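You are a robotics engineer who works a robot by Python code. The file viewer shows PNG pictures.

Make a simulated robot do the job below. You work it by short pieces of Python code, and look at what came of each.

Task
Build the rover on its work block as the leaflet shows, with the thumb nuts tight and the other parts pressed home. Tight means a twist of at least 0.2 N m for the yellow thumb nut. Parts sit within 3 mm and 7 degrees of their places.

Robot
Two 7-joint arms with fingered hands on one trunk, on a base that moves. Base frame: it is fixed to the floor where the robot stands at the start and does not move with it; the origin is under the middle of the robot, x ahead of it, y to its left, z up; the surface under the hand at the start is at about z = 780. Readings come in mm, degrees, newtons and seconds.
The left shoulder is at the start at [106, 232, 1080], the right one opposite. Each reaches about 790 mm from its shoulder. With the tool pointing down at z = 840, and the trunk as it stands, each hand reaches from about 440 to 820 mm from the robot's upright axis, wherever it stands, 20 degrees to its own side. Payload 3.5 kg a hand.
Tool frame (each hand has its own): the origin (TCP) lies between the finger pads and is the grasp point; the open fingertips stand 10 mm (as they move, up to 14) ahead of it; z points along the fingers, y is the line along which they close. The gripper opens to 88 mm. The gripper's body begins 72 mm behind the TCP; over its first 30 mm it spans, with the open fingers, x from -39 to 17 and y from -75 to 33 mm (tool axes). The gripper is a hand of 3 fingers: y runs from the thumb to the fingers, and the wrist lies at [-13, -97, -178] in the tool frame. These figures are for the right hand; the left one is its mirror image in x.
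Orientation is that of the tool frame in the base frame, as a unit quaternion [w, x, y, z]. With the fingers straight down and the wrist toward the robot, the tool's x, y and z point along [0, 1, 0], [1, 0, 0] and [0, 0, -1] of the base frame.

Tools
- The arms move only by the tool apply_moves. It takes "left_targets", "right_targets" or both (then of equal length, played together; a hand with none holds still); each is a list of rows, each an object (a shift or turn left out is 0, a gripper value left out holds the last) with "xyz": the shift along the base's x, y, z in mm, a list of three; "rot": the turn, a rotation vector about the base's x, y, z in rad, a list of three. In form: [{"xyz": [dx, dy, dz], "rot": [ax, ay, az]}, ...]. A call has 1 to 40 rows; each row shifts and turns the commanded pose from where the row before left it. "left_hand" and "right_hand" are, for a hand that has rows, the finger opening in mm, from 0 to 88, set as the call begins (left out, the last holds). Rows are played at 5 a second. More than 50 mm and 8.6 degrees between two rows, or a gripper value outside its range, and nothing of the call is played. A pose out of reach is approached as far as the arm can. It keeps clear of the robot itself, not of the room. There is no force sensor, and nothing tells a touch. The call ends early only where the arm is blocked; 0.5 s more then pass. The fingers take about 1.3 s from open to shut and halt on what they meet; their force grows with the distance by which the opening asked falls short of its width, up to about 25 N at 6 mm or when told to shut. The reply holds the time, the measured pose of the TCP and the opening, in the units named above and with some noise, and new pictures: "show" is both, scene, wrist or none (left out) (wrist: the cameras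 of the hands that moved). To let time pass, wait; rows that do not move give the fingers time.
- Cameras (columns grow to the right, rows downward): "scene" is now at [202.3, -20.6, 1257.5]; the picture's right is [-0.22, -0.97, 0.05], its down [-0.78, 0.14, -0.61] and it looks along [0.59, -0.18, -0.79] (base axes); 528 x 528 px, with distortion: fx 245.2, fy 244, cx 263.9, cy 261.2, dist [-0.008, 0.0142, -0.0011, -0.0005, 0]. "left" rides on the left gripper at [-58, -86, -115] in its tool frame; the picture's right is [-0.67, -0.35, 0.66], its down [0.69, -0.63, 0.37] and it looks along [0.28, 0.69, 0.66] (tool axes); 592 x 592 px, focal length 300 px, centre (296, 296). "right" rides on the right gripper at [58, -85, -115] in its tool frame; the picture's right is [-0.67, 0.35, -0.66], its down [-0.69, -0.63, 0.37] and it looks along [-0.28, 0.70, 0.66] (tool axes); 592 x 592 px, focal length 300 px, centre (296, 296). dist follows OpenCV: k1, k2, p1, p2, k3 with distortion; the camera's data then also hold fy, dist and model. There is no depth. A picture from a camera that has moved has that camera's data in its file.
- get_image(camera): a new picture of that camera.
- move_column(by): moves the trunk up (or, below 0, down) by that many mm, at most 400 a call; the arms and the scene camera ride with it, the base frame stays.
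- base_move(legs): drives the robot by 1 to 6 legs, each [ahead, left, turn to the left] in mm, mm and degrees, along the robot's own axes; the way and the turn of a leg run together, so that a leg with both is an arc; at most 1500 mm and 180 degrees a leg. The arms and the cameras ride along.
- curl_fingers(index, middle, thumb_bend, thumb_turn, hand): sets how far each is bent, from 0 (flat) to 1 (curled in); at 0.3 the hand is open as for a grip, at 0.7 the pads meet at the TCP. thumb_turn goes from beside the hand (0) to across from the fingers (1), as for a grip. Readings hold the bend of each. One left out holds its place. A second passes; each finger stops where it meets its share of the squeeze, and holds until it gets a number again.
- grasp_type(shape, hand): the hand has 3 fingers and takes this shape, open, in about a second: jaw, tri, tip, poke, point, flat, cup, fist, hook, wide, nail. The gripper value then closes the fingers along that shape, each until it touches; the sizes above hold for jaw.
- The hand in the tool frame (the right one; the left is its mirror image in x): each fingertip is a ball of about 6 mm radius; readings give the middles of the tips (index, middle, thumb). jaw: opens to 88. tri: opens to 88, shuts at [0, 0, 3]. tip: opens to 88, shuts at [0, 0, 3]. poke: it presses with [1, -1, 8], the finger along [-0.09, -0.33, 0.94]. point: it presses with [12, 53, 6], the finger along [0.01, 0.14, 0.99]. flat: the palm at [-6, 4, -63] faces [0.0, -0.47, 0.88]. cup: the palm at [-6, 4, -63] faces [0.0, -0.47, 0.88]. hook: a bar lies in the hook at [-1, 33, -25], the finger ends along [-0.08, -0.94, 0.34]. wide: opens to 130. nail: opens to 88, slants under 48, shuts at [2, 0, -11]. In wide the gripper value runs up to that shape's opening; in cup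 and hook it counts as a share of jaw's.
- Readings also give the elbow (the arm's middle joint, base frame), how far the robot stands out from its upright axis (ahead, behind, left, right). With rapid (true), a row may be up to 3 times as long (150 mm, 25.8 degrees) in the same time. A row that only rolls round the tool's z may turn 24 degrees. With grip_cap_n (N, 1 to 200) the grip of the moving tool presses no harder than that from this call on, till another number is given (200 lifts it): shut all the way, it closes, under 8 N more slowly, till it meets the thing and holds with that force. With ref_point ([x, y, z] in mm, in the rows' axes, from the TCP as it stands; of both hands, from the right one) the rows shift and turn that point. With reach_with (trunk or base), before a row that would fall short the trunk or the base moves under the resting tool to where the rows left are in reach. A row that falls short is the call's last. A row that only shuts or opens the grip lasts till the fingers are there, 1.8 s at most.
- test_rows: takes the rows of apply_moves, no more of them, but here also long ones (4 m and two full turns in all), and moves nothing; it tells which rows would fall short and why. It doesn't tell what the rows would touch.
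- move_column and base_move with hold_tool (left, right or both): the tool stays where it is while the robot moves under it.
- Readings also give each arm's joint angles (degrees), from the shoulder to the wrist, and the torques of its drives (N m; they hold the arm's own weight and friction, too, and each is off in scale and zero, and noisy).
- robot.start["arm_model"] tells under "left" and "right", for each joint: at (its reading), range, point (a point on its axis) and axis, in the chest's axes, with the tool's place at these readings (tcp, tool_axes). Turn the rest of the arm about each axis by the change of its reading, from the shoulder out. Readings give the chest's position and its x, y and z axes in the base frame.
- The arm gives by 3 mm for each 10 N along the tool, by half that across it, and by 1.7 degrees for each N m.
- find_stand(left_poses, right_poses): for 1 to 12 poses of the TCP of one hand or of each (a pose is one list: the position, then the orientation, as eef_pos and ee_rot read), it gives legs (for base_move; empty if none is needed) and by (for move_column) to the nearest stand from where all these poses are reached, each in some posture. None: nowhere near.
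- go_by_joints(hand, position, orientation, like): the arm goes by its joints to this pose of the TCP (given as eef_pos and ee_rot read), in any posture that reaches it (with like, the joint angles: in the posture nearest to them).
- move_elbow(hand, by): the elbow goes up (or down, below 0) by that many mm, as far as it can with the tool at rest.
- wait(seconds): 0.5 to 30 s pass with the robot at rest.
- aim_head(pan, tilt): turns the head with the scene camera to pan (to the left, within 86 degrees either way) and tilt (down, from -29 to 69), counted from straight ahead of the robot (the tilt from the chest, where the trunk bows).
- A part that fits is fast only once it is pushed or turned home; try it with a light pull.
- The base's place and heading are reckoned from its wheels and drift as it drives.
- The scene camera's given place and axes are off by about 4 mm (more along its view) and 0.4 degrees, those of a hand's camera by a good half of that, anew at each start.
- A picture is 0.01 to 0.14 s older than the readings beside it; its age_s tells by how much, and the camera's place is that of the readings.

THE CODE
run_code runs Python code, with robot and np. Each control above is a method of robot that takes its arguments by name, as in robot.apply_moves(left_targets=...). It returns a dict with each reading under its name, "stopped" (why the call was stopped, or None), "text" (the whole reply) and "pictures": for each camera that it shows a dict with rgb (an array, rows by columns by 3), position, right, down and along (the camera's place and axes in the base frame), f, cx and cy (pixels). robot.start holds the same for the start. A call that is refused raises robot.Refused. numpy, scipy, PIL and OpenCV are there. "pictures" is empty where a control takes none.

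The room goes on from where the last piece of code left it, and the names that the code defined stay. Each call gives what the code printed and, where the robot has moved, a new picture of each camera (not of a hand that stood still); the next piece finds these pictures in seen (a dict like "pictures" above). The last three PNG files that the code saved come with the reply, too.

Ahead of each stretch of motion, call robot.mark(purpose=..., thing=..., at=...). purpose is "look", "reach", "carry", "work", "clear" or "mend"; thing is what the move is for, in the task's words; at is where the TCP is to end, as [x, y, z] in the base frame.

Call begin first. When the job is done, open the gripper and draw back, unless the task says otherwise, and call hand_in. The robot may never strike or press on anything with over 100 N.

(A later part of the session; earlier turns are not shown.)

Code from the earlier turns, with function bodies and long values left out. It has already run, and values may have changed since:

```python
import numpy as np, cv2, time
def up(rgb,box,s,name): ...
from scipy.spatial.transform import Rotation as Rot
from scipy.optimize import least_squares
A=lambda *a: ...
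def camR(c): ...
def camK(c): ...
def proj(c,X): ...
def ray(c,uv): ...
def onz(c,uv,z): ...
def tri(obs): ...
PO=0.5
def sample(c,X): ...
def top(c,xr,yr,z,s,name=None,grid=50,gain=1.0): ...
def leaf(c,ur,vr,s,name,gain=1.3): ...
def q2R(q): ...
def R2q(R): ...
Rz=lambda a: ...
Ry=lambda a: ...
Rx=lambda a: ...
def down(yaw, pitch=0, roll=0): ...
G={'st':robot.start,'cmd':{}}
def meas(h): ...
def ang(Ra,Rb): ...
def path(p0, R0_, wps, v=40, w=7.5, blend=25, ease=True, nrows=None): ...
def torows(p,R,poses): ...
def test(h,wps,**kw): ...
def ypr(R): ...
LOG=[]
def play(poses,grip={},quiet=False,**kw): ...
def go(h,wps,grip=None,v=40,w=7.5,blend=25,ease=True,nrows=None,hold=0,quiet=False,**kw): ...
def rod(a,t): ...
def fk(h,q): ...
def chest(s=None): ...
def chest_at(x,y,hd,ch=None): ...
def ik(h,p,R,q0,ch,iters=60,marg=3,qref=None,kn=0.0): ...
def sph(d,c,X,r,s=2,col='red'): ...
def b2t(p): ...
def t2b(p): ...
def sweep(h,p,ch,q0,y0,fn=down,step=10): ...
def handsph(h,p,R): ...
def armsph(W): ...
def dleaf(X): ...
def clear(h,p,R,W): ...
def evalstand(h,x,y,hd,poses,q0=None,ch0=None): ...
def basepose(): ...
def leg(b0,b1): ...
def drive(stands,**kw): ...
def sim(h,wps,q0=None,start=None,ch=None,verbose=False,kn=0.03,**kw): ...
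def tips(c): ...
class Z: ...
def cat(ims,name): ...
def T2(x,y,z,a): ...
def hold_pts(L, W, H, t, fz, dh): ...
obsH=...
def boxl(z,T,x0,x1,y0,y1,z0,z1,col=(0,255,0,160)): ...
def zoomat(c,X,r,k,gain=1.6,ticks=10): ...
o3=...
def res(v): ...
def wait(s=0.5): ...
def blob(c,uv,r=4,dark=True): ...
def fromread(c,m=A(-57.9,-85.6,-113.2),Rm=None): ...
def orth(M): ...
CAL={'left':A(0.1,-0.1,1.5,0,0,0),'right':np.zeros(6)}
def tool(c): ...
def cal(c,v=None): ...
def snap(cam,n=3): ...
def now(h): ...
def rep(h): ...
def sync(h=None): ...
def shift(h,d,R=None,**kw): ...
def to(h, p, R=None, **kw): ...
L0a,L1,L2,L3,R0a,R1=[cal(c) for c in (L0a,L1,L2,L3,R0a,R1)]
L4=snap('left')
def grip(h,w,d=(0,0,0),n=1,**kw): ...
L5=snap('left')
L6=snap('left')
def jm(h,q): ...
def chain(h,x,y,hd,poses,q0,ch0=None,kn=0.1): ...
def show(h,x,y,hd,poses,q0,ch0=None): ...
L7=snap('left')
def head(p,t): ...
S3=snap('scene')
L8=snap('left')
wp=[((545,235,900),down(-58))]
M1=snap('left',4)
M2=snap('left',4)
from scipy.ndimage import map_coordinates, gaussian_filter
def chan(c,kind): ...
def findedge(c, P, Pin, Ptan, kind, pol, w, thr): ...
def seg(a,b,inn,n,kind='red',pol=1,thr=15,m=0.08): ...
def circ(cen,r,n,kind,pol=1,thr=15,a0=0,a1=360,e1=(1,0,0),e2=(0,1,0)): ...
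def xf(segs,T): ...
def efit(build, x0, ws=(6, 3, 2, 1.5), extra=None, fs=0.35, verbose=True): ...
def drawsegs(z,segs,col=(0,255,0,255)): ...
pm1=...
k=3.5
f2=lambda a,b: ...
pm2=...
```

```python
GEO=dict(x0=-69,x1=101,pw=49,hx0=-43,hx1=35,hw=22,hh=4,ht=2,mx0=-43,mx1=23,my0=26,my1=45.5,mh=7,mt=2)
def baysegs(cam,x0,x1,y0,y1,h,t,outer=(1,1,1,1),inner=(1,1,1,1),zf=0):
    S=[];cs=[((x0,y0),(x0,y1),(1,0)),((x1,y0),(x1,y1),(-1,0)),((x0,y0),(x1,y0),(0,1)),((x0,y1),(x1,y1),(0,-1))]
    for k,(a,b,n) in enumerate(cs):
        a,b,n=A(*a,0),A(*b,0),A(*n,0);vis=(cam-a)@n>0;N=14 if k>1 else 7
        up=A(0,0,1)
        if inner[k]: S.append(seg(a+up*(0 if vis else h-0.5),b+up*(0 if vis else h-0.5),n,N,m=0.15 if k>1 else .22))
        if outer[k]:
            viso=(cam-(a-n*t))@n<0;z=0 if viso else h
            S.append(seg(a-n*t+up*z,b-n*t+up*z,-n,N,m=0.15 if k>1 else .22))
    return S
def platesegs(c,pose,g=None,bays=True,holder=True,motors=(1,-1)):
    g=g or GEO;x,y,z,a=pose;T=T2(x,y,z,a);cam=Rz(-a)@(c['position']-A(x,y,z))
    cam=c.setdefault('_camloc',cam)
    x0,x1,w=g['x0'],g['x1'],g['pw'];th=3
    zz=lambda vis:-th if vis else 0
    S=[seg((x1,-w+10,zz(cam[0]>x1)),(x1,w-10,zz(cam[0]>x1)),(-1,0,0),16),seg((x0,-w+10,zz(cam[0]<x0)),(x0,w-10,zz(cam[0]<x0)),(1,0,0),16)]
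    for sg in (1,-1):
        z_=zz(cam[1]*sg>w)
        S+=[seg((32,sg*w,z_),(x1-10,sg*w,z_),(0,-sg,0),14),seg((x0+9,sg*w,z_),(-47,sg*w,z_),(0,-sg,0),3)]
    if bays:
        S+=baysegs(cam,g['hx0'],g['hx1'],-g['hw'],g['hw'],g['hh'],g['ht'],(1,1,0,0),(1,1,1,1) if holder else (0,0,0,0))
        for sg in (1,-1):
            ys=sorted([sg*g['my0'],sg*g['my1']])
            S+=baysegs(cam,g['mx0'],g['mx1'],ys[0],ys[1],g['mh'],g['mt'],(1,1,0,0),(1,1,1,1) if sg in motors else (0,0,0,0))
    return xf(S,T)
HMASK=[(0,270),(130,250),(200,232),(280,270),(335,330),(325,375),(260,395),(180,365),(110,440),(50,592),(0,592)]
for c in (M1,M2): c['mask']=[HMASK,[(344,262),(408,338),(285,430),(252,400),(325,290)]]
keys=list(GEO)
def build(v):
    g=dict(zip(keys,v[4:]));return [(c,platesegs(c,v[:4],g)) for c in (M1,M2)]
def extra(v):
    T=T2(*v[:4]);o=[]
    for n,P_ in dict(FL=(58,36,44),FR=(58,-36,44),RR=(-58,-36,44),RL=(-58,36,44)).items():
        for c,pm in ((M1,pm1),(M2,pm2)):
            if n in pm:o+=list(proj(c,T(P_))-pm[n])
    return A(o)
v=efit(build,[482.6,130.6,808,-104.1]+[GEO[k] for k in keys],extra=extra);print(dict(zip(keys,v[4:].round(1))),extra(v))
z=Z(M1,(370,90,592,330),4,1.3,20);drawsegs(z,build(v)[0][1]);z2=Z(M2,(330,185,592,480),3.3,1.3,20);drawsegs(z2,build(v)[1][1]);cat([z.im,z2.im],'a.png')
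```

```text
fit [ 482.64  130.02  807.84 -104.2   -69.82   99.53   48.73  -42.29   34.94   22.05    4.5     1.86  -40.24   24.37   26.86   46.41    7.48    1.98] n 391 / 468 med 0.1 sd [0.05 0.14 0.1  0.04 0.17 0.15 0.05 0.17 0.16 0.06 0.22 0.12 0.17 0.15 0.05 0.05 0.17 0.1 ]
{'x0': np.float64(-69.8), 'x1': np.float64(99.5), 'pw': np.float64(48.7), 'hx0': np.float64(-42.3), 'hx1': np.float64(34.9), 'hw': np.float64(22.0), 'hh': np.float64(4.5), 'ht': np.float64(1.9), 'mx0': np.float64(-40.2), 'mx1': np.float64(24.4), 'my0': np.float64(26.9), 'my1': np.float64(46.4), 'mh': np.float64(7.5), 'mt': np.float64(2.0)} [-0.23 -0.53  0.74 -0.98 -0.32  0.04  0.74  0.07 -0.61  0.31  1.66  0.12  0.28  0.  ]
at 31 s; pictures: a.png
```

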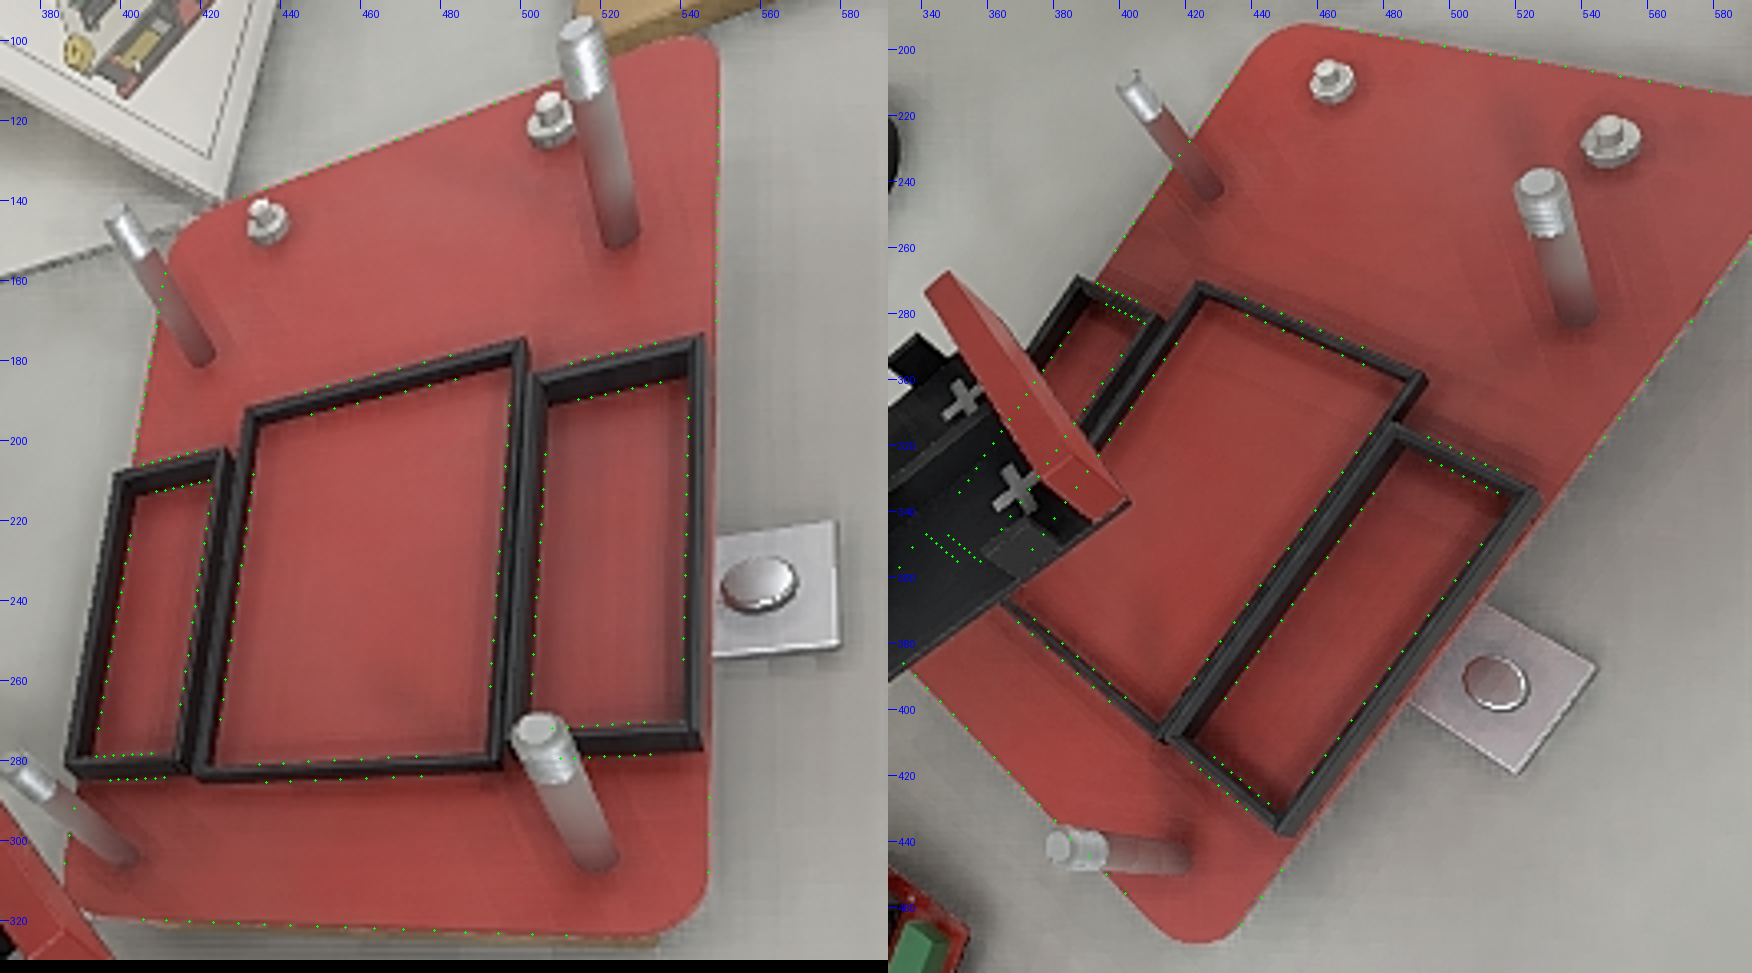

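```python
GEO=dict(zip(keys,[float(a) for a in v[4:]]));PP=v[:4].copy()
def pose6(v,p=None,R=None):
    Rl=Rot.from_rotvec(np.radians(v[3:6])).as_matrix()
    return A(v[:3]),Rl
def TR(p,R): return lambda P: A(P)@R.T+p
def boxsegs(cam,x0,x1,y0,y1,z0,z1,kind,pol,thr,n=8,only=None):
    # silhouette edges of a box as seen from cam (local coords)
    lo=A(x0,y0,z0);hi=A(x1,y1,z1);cen=(lo+hi)/2;S=[]
    vis=lambda ax,s:(cam[ax]>hi[ax]) if s else (cam[ax]<lo[ax])
    for ax in range(3):
        b,c_=[k for k in range(3) if k!=ax]
        for s1 in (0,1):
            for s2 in (0,1):
                if vis(b,s1)!=vis(c_,s2):
                    a=lo.copy();a[b]=(lo,hi)[s1][b];a[c_]=(lo,hi)[s2][c_];e=a.copy();e[ax]=hi[ax]
                    inn=cen-(a+e)/2;inn/=np.linalg.norm(inn);Ln=hi[ax]-lo[ax]
                    if only is None or only(ax,a): S.append(seg(a,e,inn,int(np.clip(Ln/3,2,16)),kind,pol,thr,m=min(0.35,1.5/Ln)))
    return S
HD=dict(L=76.2,W=42.6,H=15.6,t=5.3)
def holdsegs(c,p,R,d=HD):
    # local x toward red end
    cam=c.setdefault('_hcam',R.T@(c['position']-p));L,W,H,t=d['L'],d['W'],d['H'],d['t']
    S=boxsegs(cam,L/2-t,L/2,-W/2,W/2,0,H,'red',1,15)
    sg=np.sign(cam[1])
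    S+=[seg((-L/2,sg*W/2,0),(L/2-t,sg*W/2,0),(0,-sg,0),20,'gray',-1,12),seg((3,-sg*W/2,2),(18,-sg*W/2,2),(0,sg,0),5,'gray',-1,12)]
    S+=[seg((-L/2,sg*W/2,0),(-L/2,sg*W/2,H),(1,0,0),5,'gray',-1,12,m=.15),seg((-L/2,sg*W/2,H),(-L/2,sg*4,H),(1,0,0),6,'gray',-1,12)]
    return xf(S,TR(p,R))
RH0=A([[-1,0,0],[0,1,0],[0,0,-1]])   # holder axes in the left tool frame
def inhand(c,v,R0_):
    p,R=tool(c);return p+R@A(v[:3]),R@Rot.from_rotvec(np.radians(v[3:6])).as_matrix()@R0_
for c in (L5,L6,L7,L8): c['mask']=[HMASK]
def build(v): return [(c,holdsegs(c,*inhand(c,v,RH0),dict(HD,L=v[6],W=v[7],H=v[8],t=v[9]))) for c in (L8,)]
vh=efit(build,[0,0,10.6,0,0,0,76.2,42.6,15.6,5.3],ws=(8,4,2,1.5),extra=lambda v:A((v[6]-76.2)*2,(v[7]-42.8)*1,(v[8]-15.6)*0.5))
z=Z(L8,(240,255,415,440),5,2,20);drawsegs(z,build(vh)[0][1]);z.save('a.png')
def build5(v): return [(c,holdsegs(c,*inhand(c,v,RH0),dict(HD,L=vh[6],W=vh[7],H=vh[8],t=vh[9]))) for c in (L5,)]
efit(build5,vh[:6])
```

```text
Traceback (most recent call last):
  File "code30", line 34, in <module>
    vh=efit(build,[0,0,10.6,0,0,0,76.2,42.6,15.6,5.3],ws=(8,4,2,1.5),extra=lambda v:A((v[6]-76.2)*2,(v[7]-42.8)*1,(v[8]-15.6)*0.5))
  File "code28", line 41, in efit
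    s=least_squares(f,x,loss='cauchy',f_scale=fs*max(1,w/2),x_scale='jac');x=s.x
  File "code28", line 39, in f
    out=[((proj(c,np.vstack([s[0] for s in segs]))-e)*n).sum(1)[ok] for (c,segs),(e,n,ok) in zip(build(v),E)]
           ~~~~~~~~~~~~~~~~~~~~~~~~~~~~~~~~~~~~~~~^~
ValueError: operands could not be broadcast together with shapes (76,2) (78,2)
at 31 s; pictures: none, as the robot has not moved
```

```python
def boxsegs(cam,x0,x1,y0,y1,z0,z1,kind,pol,thr,ns=(8,8,4),only=None):
    lo=A(x0,y0,z0);hi=A(x1,y1,z1);cen=(lo+hi)/2;S=[]
    key=(id(cam),kind,ns)
    vis=lambda ax,s:(cam[ax]>hi[ax]) if s else (cam[ax]<lo[ax])
    for ax in range(3):
        b,c_=[k for k in range(3) if k!=ax]
        for s1 in (0,1):
            for s2 in (0,1):
                a=lo.copy();a[b]=(lo,hi)[s1][b];a[c_]=(lo,hi)[s2][c_];e=a.copy();e[ax]=hi[ax]
                inn=cen-(a+e)/2;inn/=np.linalg.norm(inn);Ln=hi[ax]-lo[ax]
                use=vis(b,s1)!=vis(c_,s2) and (only is None or only(ax,s1,s2))
                S.append(seg(a,e,inn,ns[ax],kind,pol,thr if use else 1e9,m=min(0.35,1.5/abs(Ln))))
    return S
def drawsegs(z,segs,col=(0,255,0,255)):
    for s in segs:
        if s[5]<1e8:
            for u,v in z.P(s[0]): z.d.ellipse([u-1,v-1,u+1,v+1],fill=col)
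def holdsegs(c,p,R,d=HD):
    cam=c.setdefault('_hcam',R.T@(c['position']-p));L,W,H,t=d['L'],d['W'],d['H'],d['t']
    S=boxsegs(cam,L/2-t,L/2,-W/2,W/2,0,H,'red',1,15,(3,14,5))
    sg=np.sign(cam[1])
    S+=[seg((-L/2,sg*W/2,0),(L/2-t,sg*W/2,0),(0,-sg,0),20,'gray',-1,12),seg((3,-sg*W/2,2),(18,-sg*W/2,2),(0,sg,0),5,'gray',-1,12)]
    S+=[seg((-L/2,sg*W/2,0),(-L/2,sg*W/2,H),(1,0,0),5,'gray',-1,12,m=.15),seg((-L/2,sg*W/2,H),(-L/2,sg*4,H),(1,0,0),6,'gray',-1,12)]
    return xf(S,TR(p,R))
vh=efit(build,[0,0,10.6,0,0,0,76.2,42.6,15.6,5.3],ws=(8,4,2,1.5),extra=lambda v:A((v[6]-76.2)*2,(v[7]-42.8)*1,(v[8]-15.6)*0.5))
z=Z(L8,(240,255,415,440),5,2,20);drawsegs(z,build(vh)[0][1]);z.save('a.png')
HD=dict(L=vh[6],W=vh[7],H=vh[8],t=vh[9])
for cc in (L5,L6,M1):
    cc['mask']=[HMASK];efit(lambda v:[(cc,holdsegs(cc,*inhand(cc,v,RH0),HD))],vh[:6],ws=(5,3,2,1.5))
```

```text
fit [-1.85  1.44 14.22  6.83  1.97  0.98 76.21 42.71 16.34  4.96] n 74 / 124 med 0.04 sd [0.16 0.28 0.4  0.59 0.3  0.16 0.2  0.38 0.18 0.13]
fit [-2.72  1.77 13.85  0.89 -0.19  3.17] n 65 / 124 med 0.04 sd [0.09 0.12 0.17 0.37 0.18 0.1 ]
fit [-2.36  1.52 13.98  4.63  0.99  2.52] n 74 / 124 med 0.04 sd [0.07 0.11 0.15 0.32 0.16 0.1 ]
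fit [-2.28  1.32 14.05  7.02  2.04  2.83] n 73 / 124 med 0.04 sd [0.07 0.11 0.16 0.32 0.17 0.1 ]
at 31 s; pictures: a.png
```

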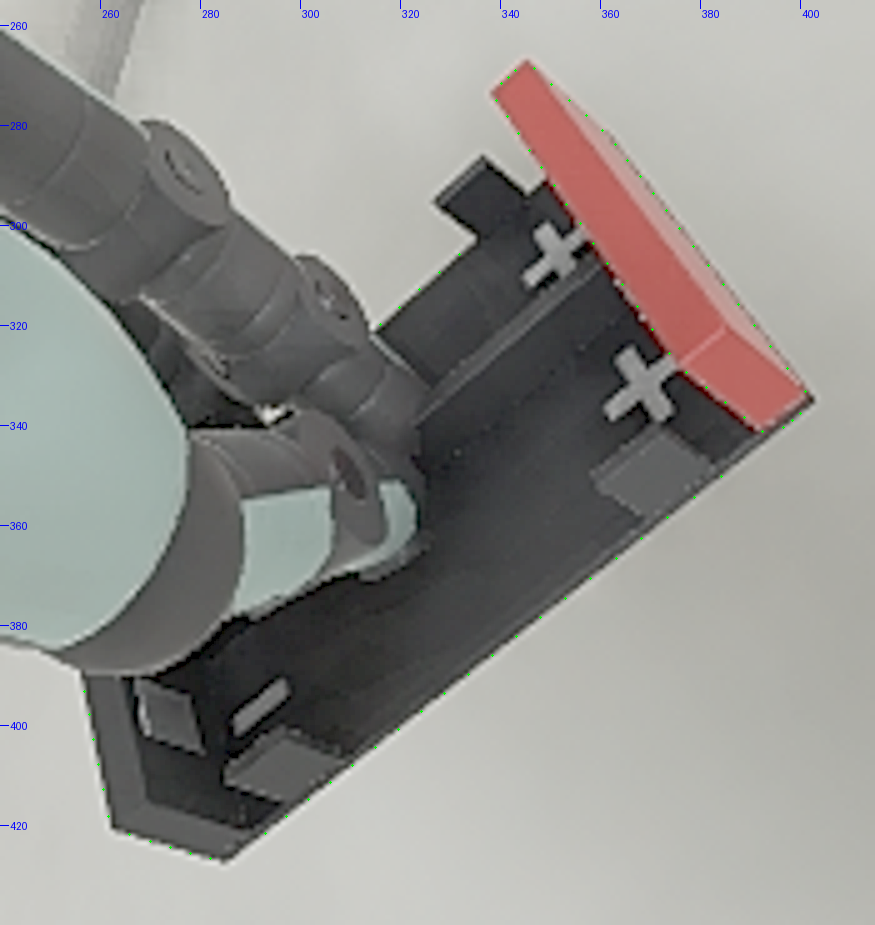

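```python
def holdsegs(c,p,R,d=HD):
    cam=c.setdefault('_hcam',R.T@(c['position']-p));L,W,H,t=d['L'],d['W'],d['H'],d['t'];fz=d.get('fz',1.5)
    S=boxsegs(cam,L/2-t,L/2,-W/2,W/2,fz,H,'red',1,15,(3,14,5))
    sg=np.sign(cam[1])
    S+=[seg((-L/2,sg*W/2,0),(L/2-t,sg*W/2,0),(0,-sg,0),20,'gray',-1,12),seg((3,-sg*W/2,fz),(18,-sg*W/2,fz),(0,sg,0),5,'gray',-1,12)]
    S+=[seg((-L/2,sg*W/2,0),(-L/2,sg*W/2,H),(1,0,0),5,'gray',-1,12,m=.15),seg((-L/2,sg*W/2,H),(-L/2,sg*4,H),(1,0,0),6,'gray',-1,12)]
    return xf(S,TR(p,R))
def toolfor(pw,Rw,v,R0_):
    # tool pose that puts the held part (in-hand v,R0_) at pw,Rw
    Rin=Rot.from_rotvec(np.radians(v[3:6])).as_matrix()@R0_;R=Rw@Rin.T;return A(pw)-R@A(v[:3]),R
def rov(P,pose=None): return T2(*(PP if pose is None else pose))(P)
p,R=toolfor(rov((-3.7,0,20)),Rz(PP[3]),A(-2.3,1.3,14,6.5,2,2.3),RH0);print(p,ypr(R))
wp=[(p+A(0,3,40),R),(p,R)];sim('left',wp)
go('left',wp,v=20,w=6,blend=12)
M3=snap('left',4)
Z(M3,(230,200,520,490),4,1.6,20).save('a.png')
```

```text
[481.33 136.96 841.51] [-11.78   6.46  -2.14]
sim left rows 6 ok True clear leaf/wall/table [143. 447.  73.] jointmargin 4 q [ 112.   33.  -99.  105.   95. -111.  168.] elbow [ 535.  385. 1124.]
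t=33.2 left p=[482.  137.6 841.7] ypr=[-11.7   6.5  -2. ] err=[0.7 0.6 0.2] rerr=[ 0.1 -0.1  0.1] w=0.1 q=[112, 34, -98, 106, 96, -112, 169] stop=None
at 33 s; pictures: scene, left, a.png
```

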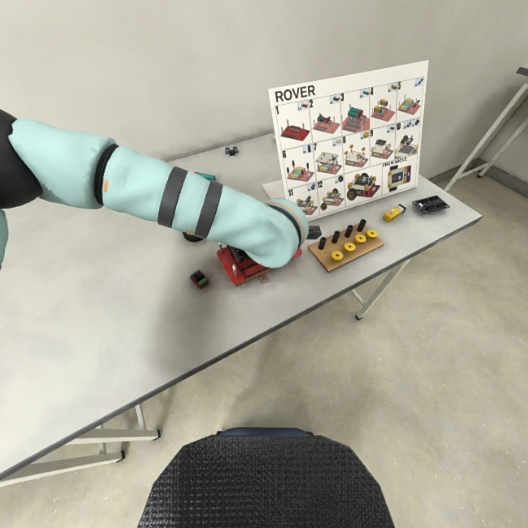

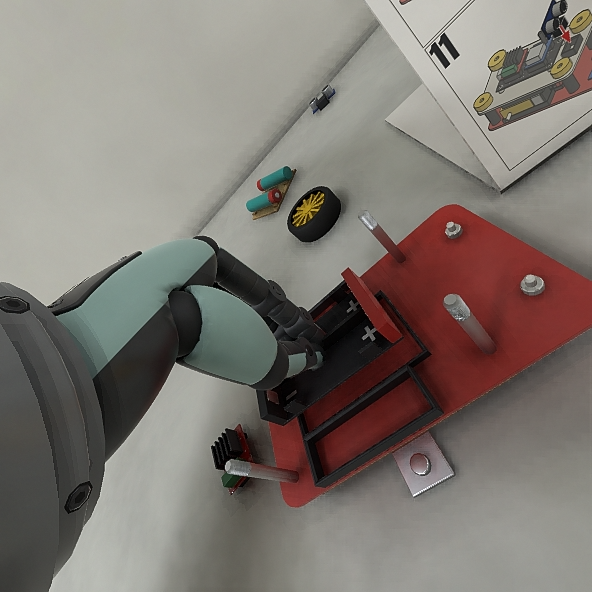

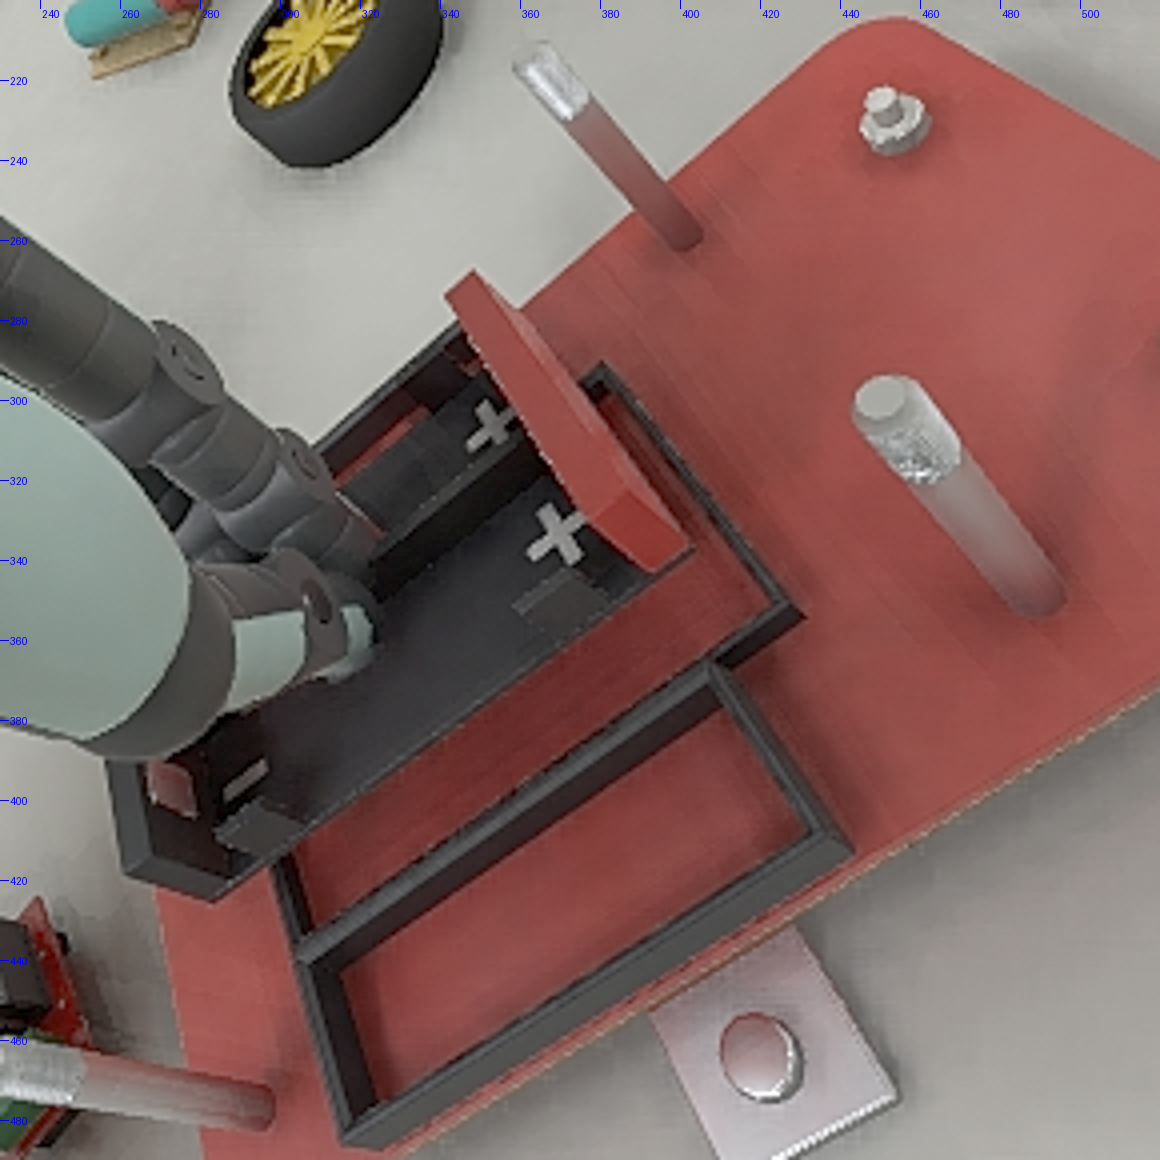

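```python
M3['mask']=[HMASK,[(346,264),(408,338),(285,430),(252,420),(252,380),(325,280)]]
L2['mask']=[HMASK];L3['mask']=[[(0,270),(200,232),(320,315),(340,385),(290,405),(0,592)]];L4['mask']=L3['mask']
for c in (M1,M2,M3): platesegs(c,PP)
for c in (L2,L3,L4): c.pop('_hcam',None);holdsegs(c,A(772,-130,779),Rz(193))
for c in (M1,M2,M3,L2,L3,L4):
    for k_ in ('red','gray'): chan(c,k_)
pm3=dict(FR=(450,299.8),pL=(450.3,224.2))
def build(v):
    g=dict(zip(keys,v[10:24]));d=dict(L=v[28],W=v[29],H=v[30],t=v[31],fz=v[32])
    return [(cal(c,v[:6]),platesegs(c,v[6:10],g)) for c in (M1,M2,M3)]+[(cal(c,v[:6]),holdsegs(c,v[24:27],Rz(v[27]),d)) for c in (L2,L3,L4)]
def extra(v):
    T=T2(*v[6:10]);o=[]
    for n,P_ in dict(FL=(58,36,44),FR=(58,-36,44),RR=(-58,-36,44),RL=(-58,36,44)).items():
        for c,pm in ((M1,pm1),(M2,pm2),(M3,pm3)):
            if n in pm:o+=list((proj(cal(c,v[:6]),T(P_))-pm[n])*0.5)
    for c in (L3,):
        T_=tips(c);o+=list((proj(cal(c,v[:6]),T_[0])-(307.3,323.3))*0.25)+list((proj(cal(c,v[:6]),T_[1])-(289.8,338.8))*0.25)
    return np.r_[o,v[:3]/2.2*0.3,v[3:6]/0.25*0.3]
x0=np.r_[CAL['left'],PP,[GEO[k] for k in keys],772,-130.4,776,193,76.2,42.7,16,5,1.5]
t0=time.time();vb=efit(build,x0,ws=(4,2,1.5),extra=extra);print(time.time()-t0,extra(vb))
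```

```text
fit [   0.55   -1.39    6.54   -0.26   -0.12    0.09  482.36  130.52  803.4  -104.29  -69.56  100.25   48.74  -41.91   35.46   22.09    4.47    1.8
  -40.11   24.74   26.88   46.52    7.53    1.84  770.36 -127.6   774.5   193.22   74.54   42.48   15.84    3.93    1.55] n 734 / 1074 med 0.06 sd [0.47 0.62 0.97 0.05 0.05 0.11 0.43 0.36 0.69 0.12 0.29 0.32 0.13 0.26 0.23 0.08 0.17 0.09 0.26 0.22 0.08 0.11 0.13 0.08 0.46 0.69 0.99 0.16 0.34
 0.23 0.26 0.09 0.27]
16.87987184524536 [-0.07  0.02  0.19 -0.3  -0.25  0.35 -0.03  0.14  1.24 -0.08 -0.53  0.13  0.29  0.11  0.01  0.02 -1.55 -0.67 -1.94 -0.38  0.07 -0.19  0.89 -0.31
 -0.15  0.11]
at 33 s; pictures: none, as the robot has not moved
```

```python
def build(v):
    g=dict(zip(keys,v[10:24]))
    return [(cal(c,v[:6]),platesegs(c,v[6:10],g)) for c in (M1,M2,M3)]
ex0=extra
def extra2(v):
    Th=T2(v[24],v[25],v[26],v[27]);Pn=hold_pts(v[28],v[29],v[30],v[31],1.5,9)
    o=[(proj(cal(L2,v[:6]),Th(Pn[k]))-A(u))*0.6 for k,u in obsH.items() if k not in('dt','db','dt2','f2','C0')]+[(proj(cal(L3,v[:6]),Th(Pn[k]))-A(u))*0.6 for k,u in o3.items() if k!='C0']
    return np.r_[ex0(v),np.concatenate(o),(v[26]-780.3)*0.35,(v[28]-76.3)*0.6]
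x0=np.r_[CAL['left'],PP,[GEO[k] for k in keys],772,-130.4,778,13,76.2,42.7,16,5]
vb=efit(build,x0,ws=(4,1.5),extra=extra2);print(extra2(vb).round(1))
for cv in (CAL['left'],vb[:6]):
    c=cal(M3,cv);pp=efit(lambda v:[(c,platesegs(c,v))],PP,ws=(5,2,1.5))
    c2=dict(c);c2['mask']=[HMASK];c2.pop('_hcam',None)
    for k_ in ('red','gray'): chan(c2,k_)
    def hb(v):
        S=holdsegs(c2,*inhand(c2,v,RH0),dict(L=76.3,W=42.7,H=16,t=5,fz=1.5))
        S[-4]=S[-4][:3]+('red',-1,10);return [(c2,S)]
    vh=efit(hb,A(-2.3,1.3,14,6.5,2,2.3)+np.r_[cv[:3]-CAL['left'][:3],0,0,0],ws=(4,2,1.5))
    p,R=inhand(c2,vh,RH0);print('holder in rover',Rz(-pp[3])@(p-pp[:3]),np.degrees(Rot.from_matrix(Rz(-pp[3])@R).as_rotvec()))
z=Z(M3,(240,255,415,440),5,2,20);z.c=c2;drawsegs(z,hb(vh)[0][1]);z.save('a.png')
```

```text
fit [   2.73   -1.58    7.11   -0.13   -0.16    0.52  482.61  131.88  802.5  -104.72  -69.64  100.23   48.71  -41.99   35.41   22.07    4.52    1.78
  -40.18   24.7    26.84   46.5     7.65    1.81  772.12 -128.3   772.1    12.59   76.83   42.83   15.74    5.02] n 530 / 702 med 0.04 sd [1.   0.71 1.06 0.05 0.05 0.22 0.45 0.68 0.84 0.22 0.31 0.35 0.14 0.28 0.24 0.08 0.15 0.08 0.27 0.23 0.08 0.12 0.13 0.07 0.55 1.03 1.29 0.28 0.52
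 0.48 0.51 0.27]
[-0.  -0.1  0.3 -0.3 -0.1  0.3  0.1  0.2  1.4  0.  -0.4  0.2  0.5  0.1  0.1  0.  -1.4 -1.2 -1.8 -0.9  0.4 -0.2  1.  -0.2 -0.2  0.6  0.2 -0.1  0.1
 -0.  -0.4 -0.2  0.1 -0.1  0.   0.1  0.1  0.  -0.  -0.   0.1 -0.1  0.2  0.3  0.   0.1 -0.3 -0.2 -0.   0.1 -0.   0.  -0.2 -0.  -0.   0.1  0.   0.3
  0.  -0.3 -0.  -0.1 -2.9  0.3]
fit [ 482.08  130.28  808.74 -104.24] n 131 / 234 med 0.06 sd [0.05 0.04 0.09 0.05]
fit [-2.34  0.99 13.59  7.43  2.    2.9 ] n 70 / 124 med 0.17 sd [0.09 0.14 0.18 0.38 0.21 0.13]
holder in rover [-4.35  0.8  19.7 ] [-0.84  0.15 -0.44]
fit [ 482.32  131.48  803.14 -104.69] n 129 / 234 med 0.1 sd [0.05 0.04 0.09 0.05]
fit [-0.86  0.29 19.15  7.28  1.88  3.43] n 70 / 124 med 0.18 sd [0.09 0.14 0.18 0.38 0.21 0.13]
holder in rover [-4.41  0.7  19.66] [-0.68  0.06 -0.54]
at 33 s; pictures: a.png
```

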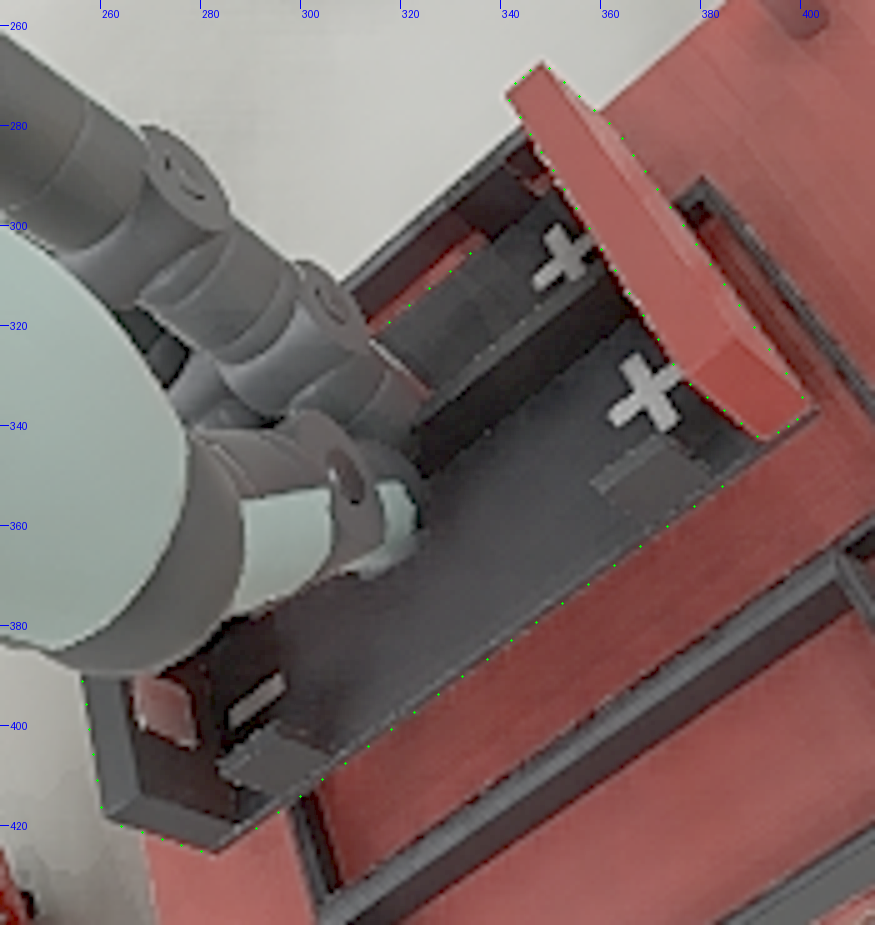

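```python
def movepart(h,pw,Rw,pt,Rt,**kw):
    # rigid move that takes the held part from (pw,Rw) to (pt,Rt)
    pn,Rn=now(h);D=Rt@Rw.T;return to(h,A(pt)+D@(pn-A(pw)),D@Rn,**kw)
def meas_holder(c,pp0,vh0):
    c['mask']=M3['mask'];pp=efit(lambda v:[(c,platesegs(c,v,holder=False))],pp0,ws=(4,2,1.5))
    c2=dict(c);c2['mask']=[HMASK];c2.pop('_hcam',None)
    def hb(v):
        S=holdsegs(c2,*inhand(c2,v,RH0),dict(L=76.3,W=42.7,H=16,t=5,fz=1.5));S[-4]=S[-4][:3]+('red',-1,10);return [(c2,S)]
    vh=efit(hb,vh0,ws=(3,2,1.5));p,R=inhand(c2,vh,RH0)
    print('holder in rover',Rz(-pp[3])@(p-pp[:3]),np.degrees(Rot.from_matrix(Rz(-pp[3])@R).as_rotvec()));return pp,vh,p,R
pp=A(482.08,130.28,808.74,-104.24);vh=A(-2.34,0.99,13.59,7.43,2,2.9);p,R=inhand(M3,vh,RH0)
movepart('left',p,R,rov((-3.7,0,6.5),pp),Rz(pp[3]),v=8)
M4=snap('left',4);pp,vh,p,R=meas_holder(M4,pp,vh)
Z(M4,(230,240,460,470),5,1.8,20).save('a.png')
```

```text
t=34.9 left p=[481.5 138.1 828.4] ypr=[-11.7   7.3  -2.4] err=[1.3 1.5 0.1] rerr=[-0.   0.  -0.4] w=0.1 q=[111, 32, -99, 105, 94, -112, 170] stop=None
fit [ 481.87  130.65  808.16 -104.35] n 114 / 192 med 0.04 sd [0.05 0.03 0.07 0.04]
fit [-2.25  0.95 13.67  7.62  2.41  2.77] n 68 / 124 med 0.08 sd [0.08 0.14 0.18 0.49 0.2  0.14]
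holder in rover [-4.46  0.61  6.87] [-0.3   0.22 -0.25]
at 35 s; pictures: scene, left, a.png
```

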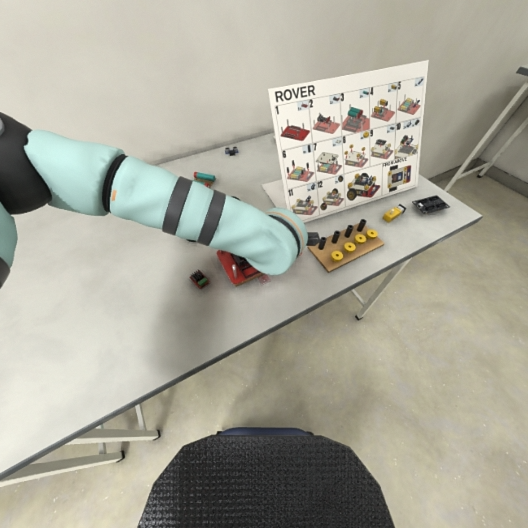

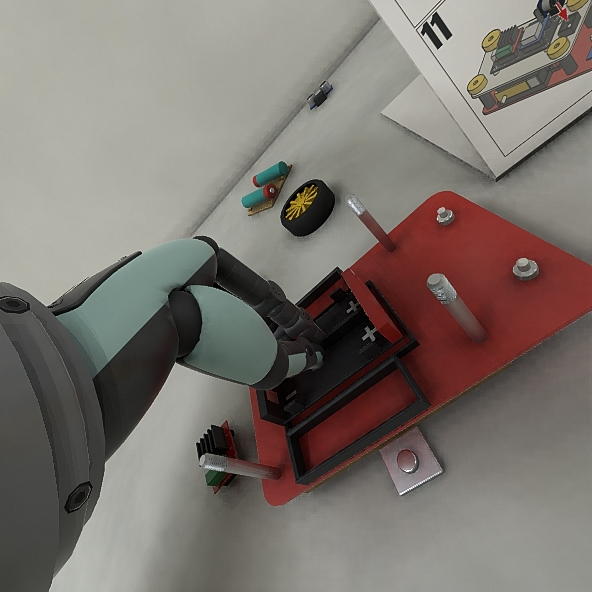

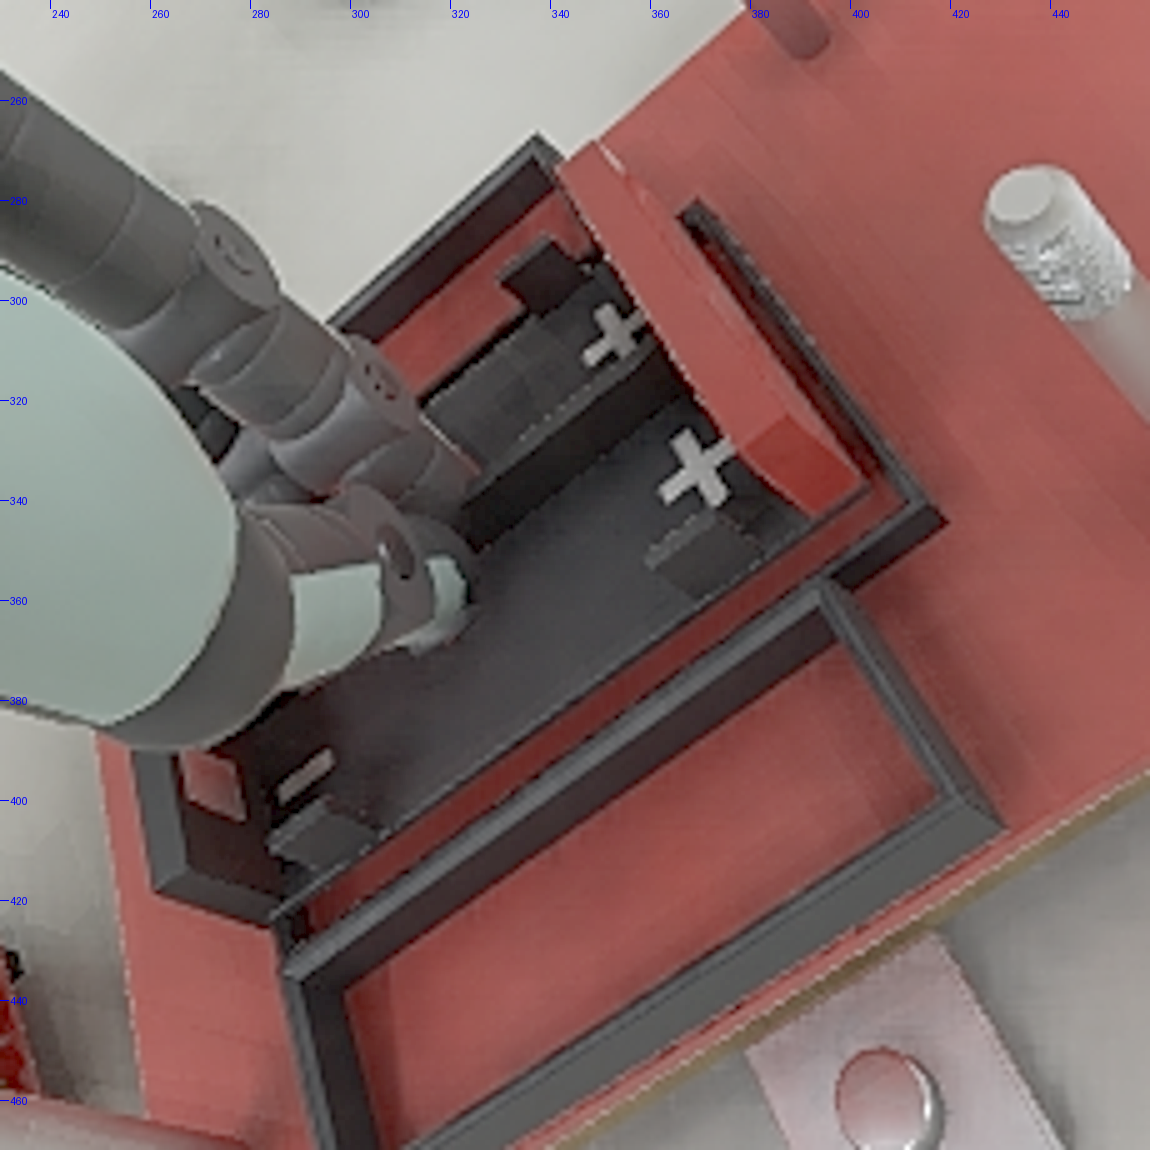

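```python
robot.mark(purpose="work",thing="battery holder",at=[481,137,820])
d=Rz(pp[3])@A(0.8,-0.6,0)
pc,Rc=G['cmd']['left'];play({'left':[(pc+d,Rc),(pc+d+A(0,0,-3),Rc),(pc+d+A(0,0,-6),Rc),(pc+d+A(0,0,-9),Rc)]})
print(G['st']['left_joint torques'],LOG[-2]['left_joint torques'],G['st']['left_fingertips'])
M5=snap('left',4);pp,vh,p,R=meas_holder(M5,pp,vh)
Z(M5,(230,240,460,470),5,1.8,20).save('a.png')
```

```text
t=36.0 left p=[480.4 136.7 821.4] ypr=[-11.5   7.3  -2.4] err=[1.  0.7 2.1] rerr=[-0.1 -0.  -0.2] w=0.1 q=[110, 32, -99, 105, 93, -112, 170] stop=None
[11.33, 3.39, 3.45, -0.65, 0.26, 0.53, -0.03] [14.74, 4.25, 4.77, -0.96, -0.4, -0.29, 0.12] [[-4.8, 3.3, 4.4], [9.2, 5.7, 3.0], [-0.6, -4.4, 2.4]]
fit [ 481.85  129.71  806.9  -104.17] n 118 / 192 med 0.05 sd [0.05 0.03 0.07 0.04]
fit [-3.14  1.37 12.45  6.32 -1.84  2.8 ] n 48 / 124 med 0.07 sd [0.11 0.22 0.26 0.63 0.21 0.16]
holder in rover [-2.88 -0.03  2.44] [ 1.14 -4.05 -0.54]
at 36 s; pictures: scene, left, a.png
```

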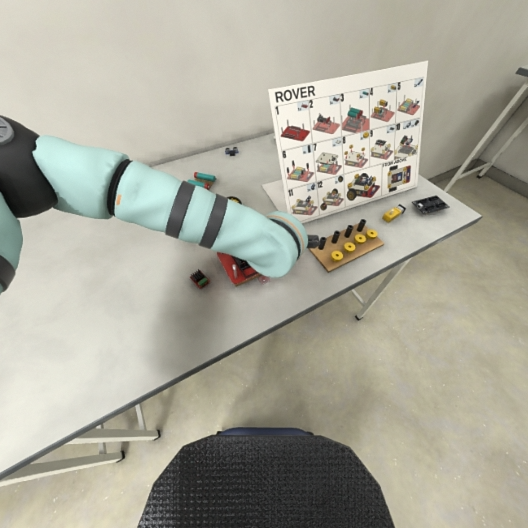

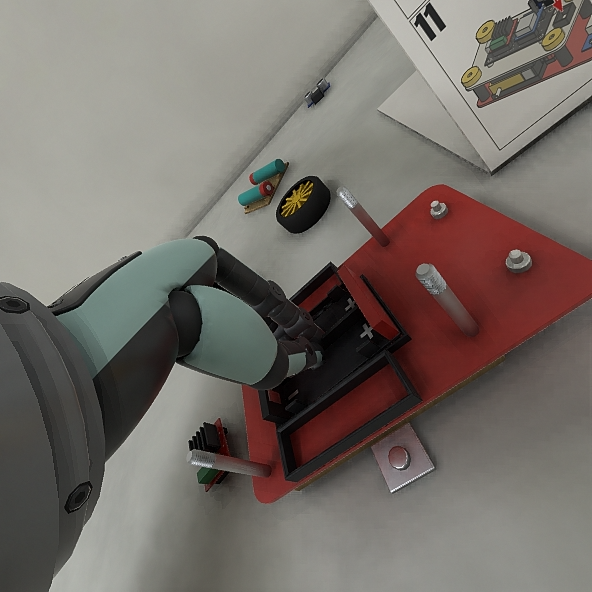

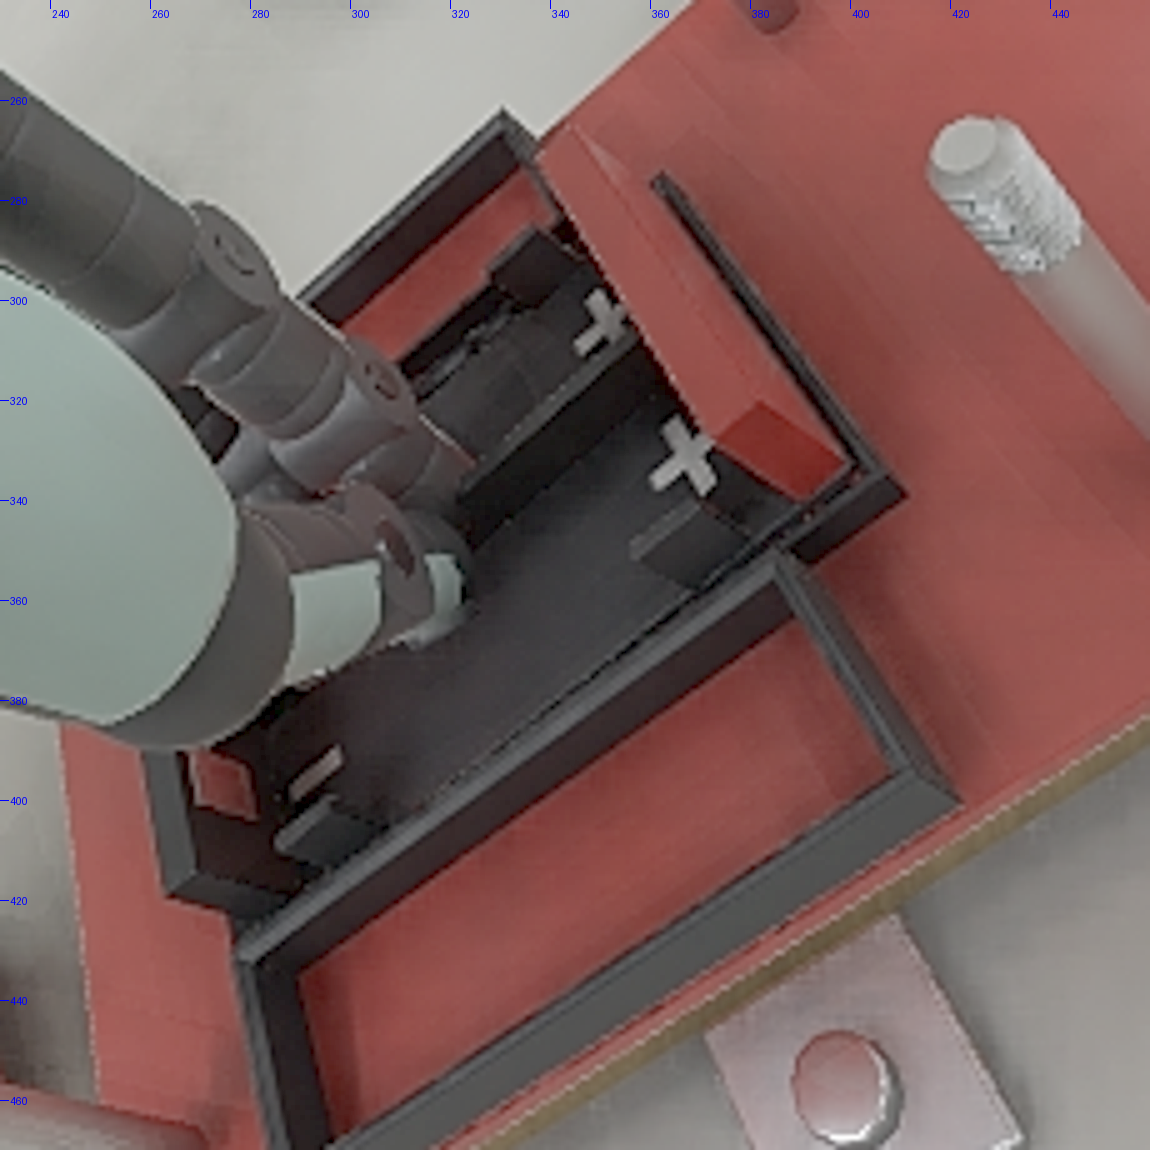

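```python
d=Rz(pp[3])@A(-1.8,0,0)
pc,Rc=G['cmd']['left'];play({'left':[(pc+d*0.6+A(0,0,0.5),Rc),(pc+d,Rc),(pc+d+A(0,0,-1.5),Rc),(pc+d+A(0,0,-3),Rc)]})
print(G['st']['left_joint torques'],G['st']['left_fingertips'])
M6=snap('left',4);pp,vh,p,R=meas_holder(M6,pp,A(-2.6,1.2,13,7,0.5,2.8))
Z(M6,(230,240,460,470),5,1.8,20).save('a.png')
```

```text
t=37.3 left p=[481.2 138.9 820.5] ypr=[-11.6   7.4  -2.5] err=[1.3 1.2 4.2] rerr=[-0.2 -0.1 -0.3] w=0.1 q=[110, 32, -100, 105, 92, -112, 170] stop=None
[8.54, 2.12, 1.66, -0.43, 1.08, 0.83, -0.11] [[-6.2, 4.0, 3.5], [9.2, 5.7, 3.0], [0.3, -3.4, 0.6]]
numpy/_core/fromnumeric.py:3860: RuntimeWarning: Mean of empty slice.
  return _methods._mean(a, axis=axis, dtype=dtype,
numpy/_core/_methods.py:144: RuntimeWarning: invalid value encountered in scalar divide
  ret = ret.dtype.type(ret / rcount)
fit [ 3591.16 12644.96   802.18  -109.28] n 0 / 192 med nan sd None
fit [-3.12  1.72 12.43  6.87  1.04  2.54] n 46 / 124 med 0.06 sd [0.14 0.26 0.42 1.27 0.22 0.22]
holder in rover [12834.65  1197.91     6.32] [ 0.67 -1.23  4.88]
at 37 s; pictures: scene, a.png
```

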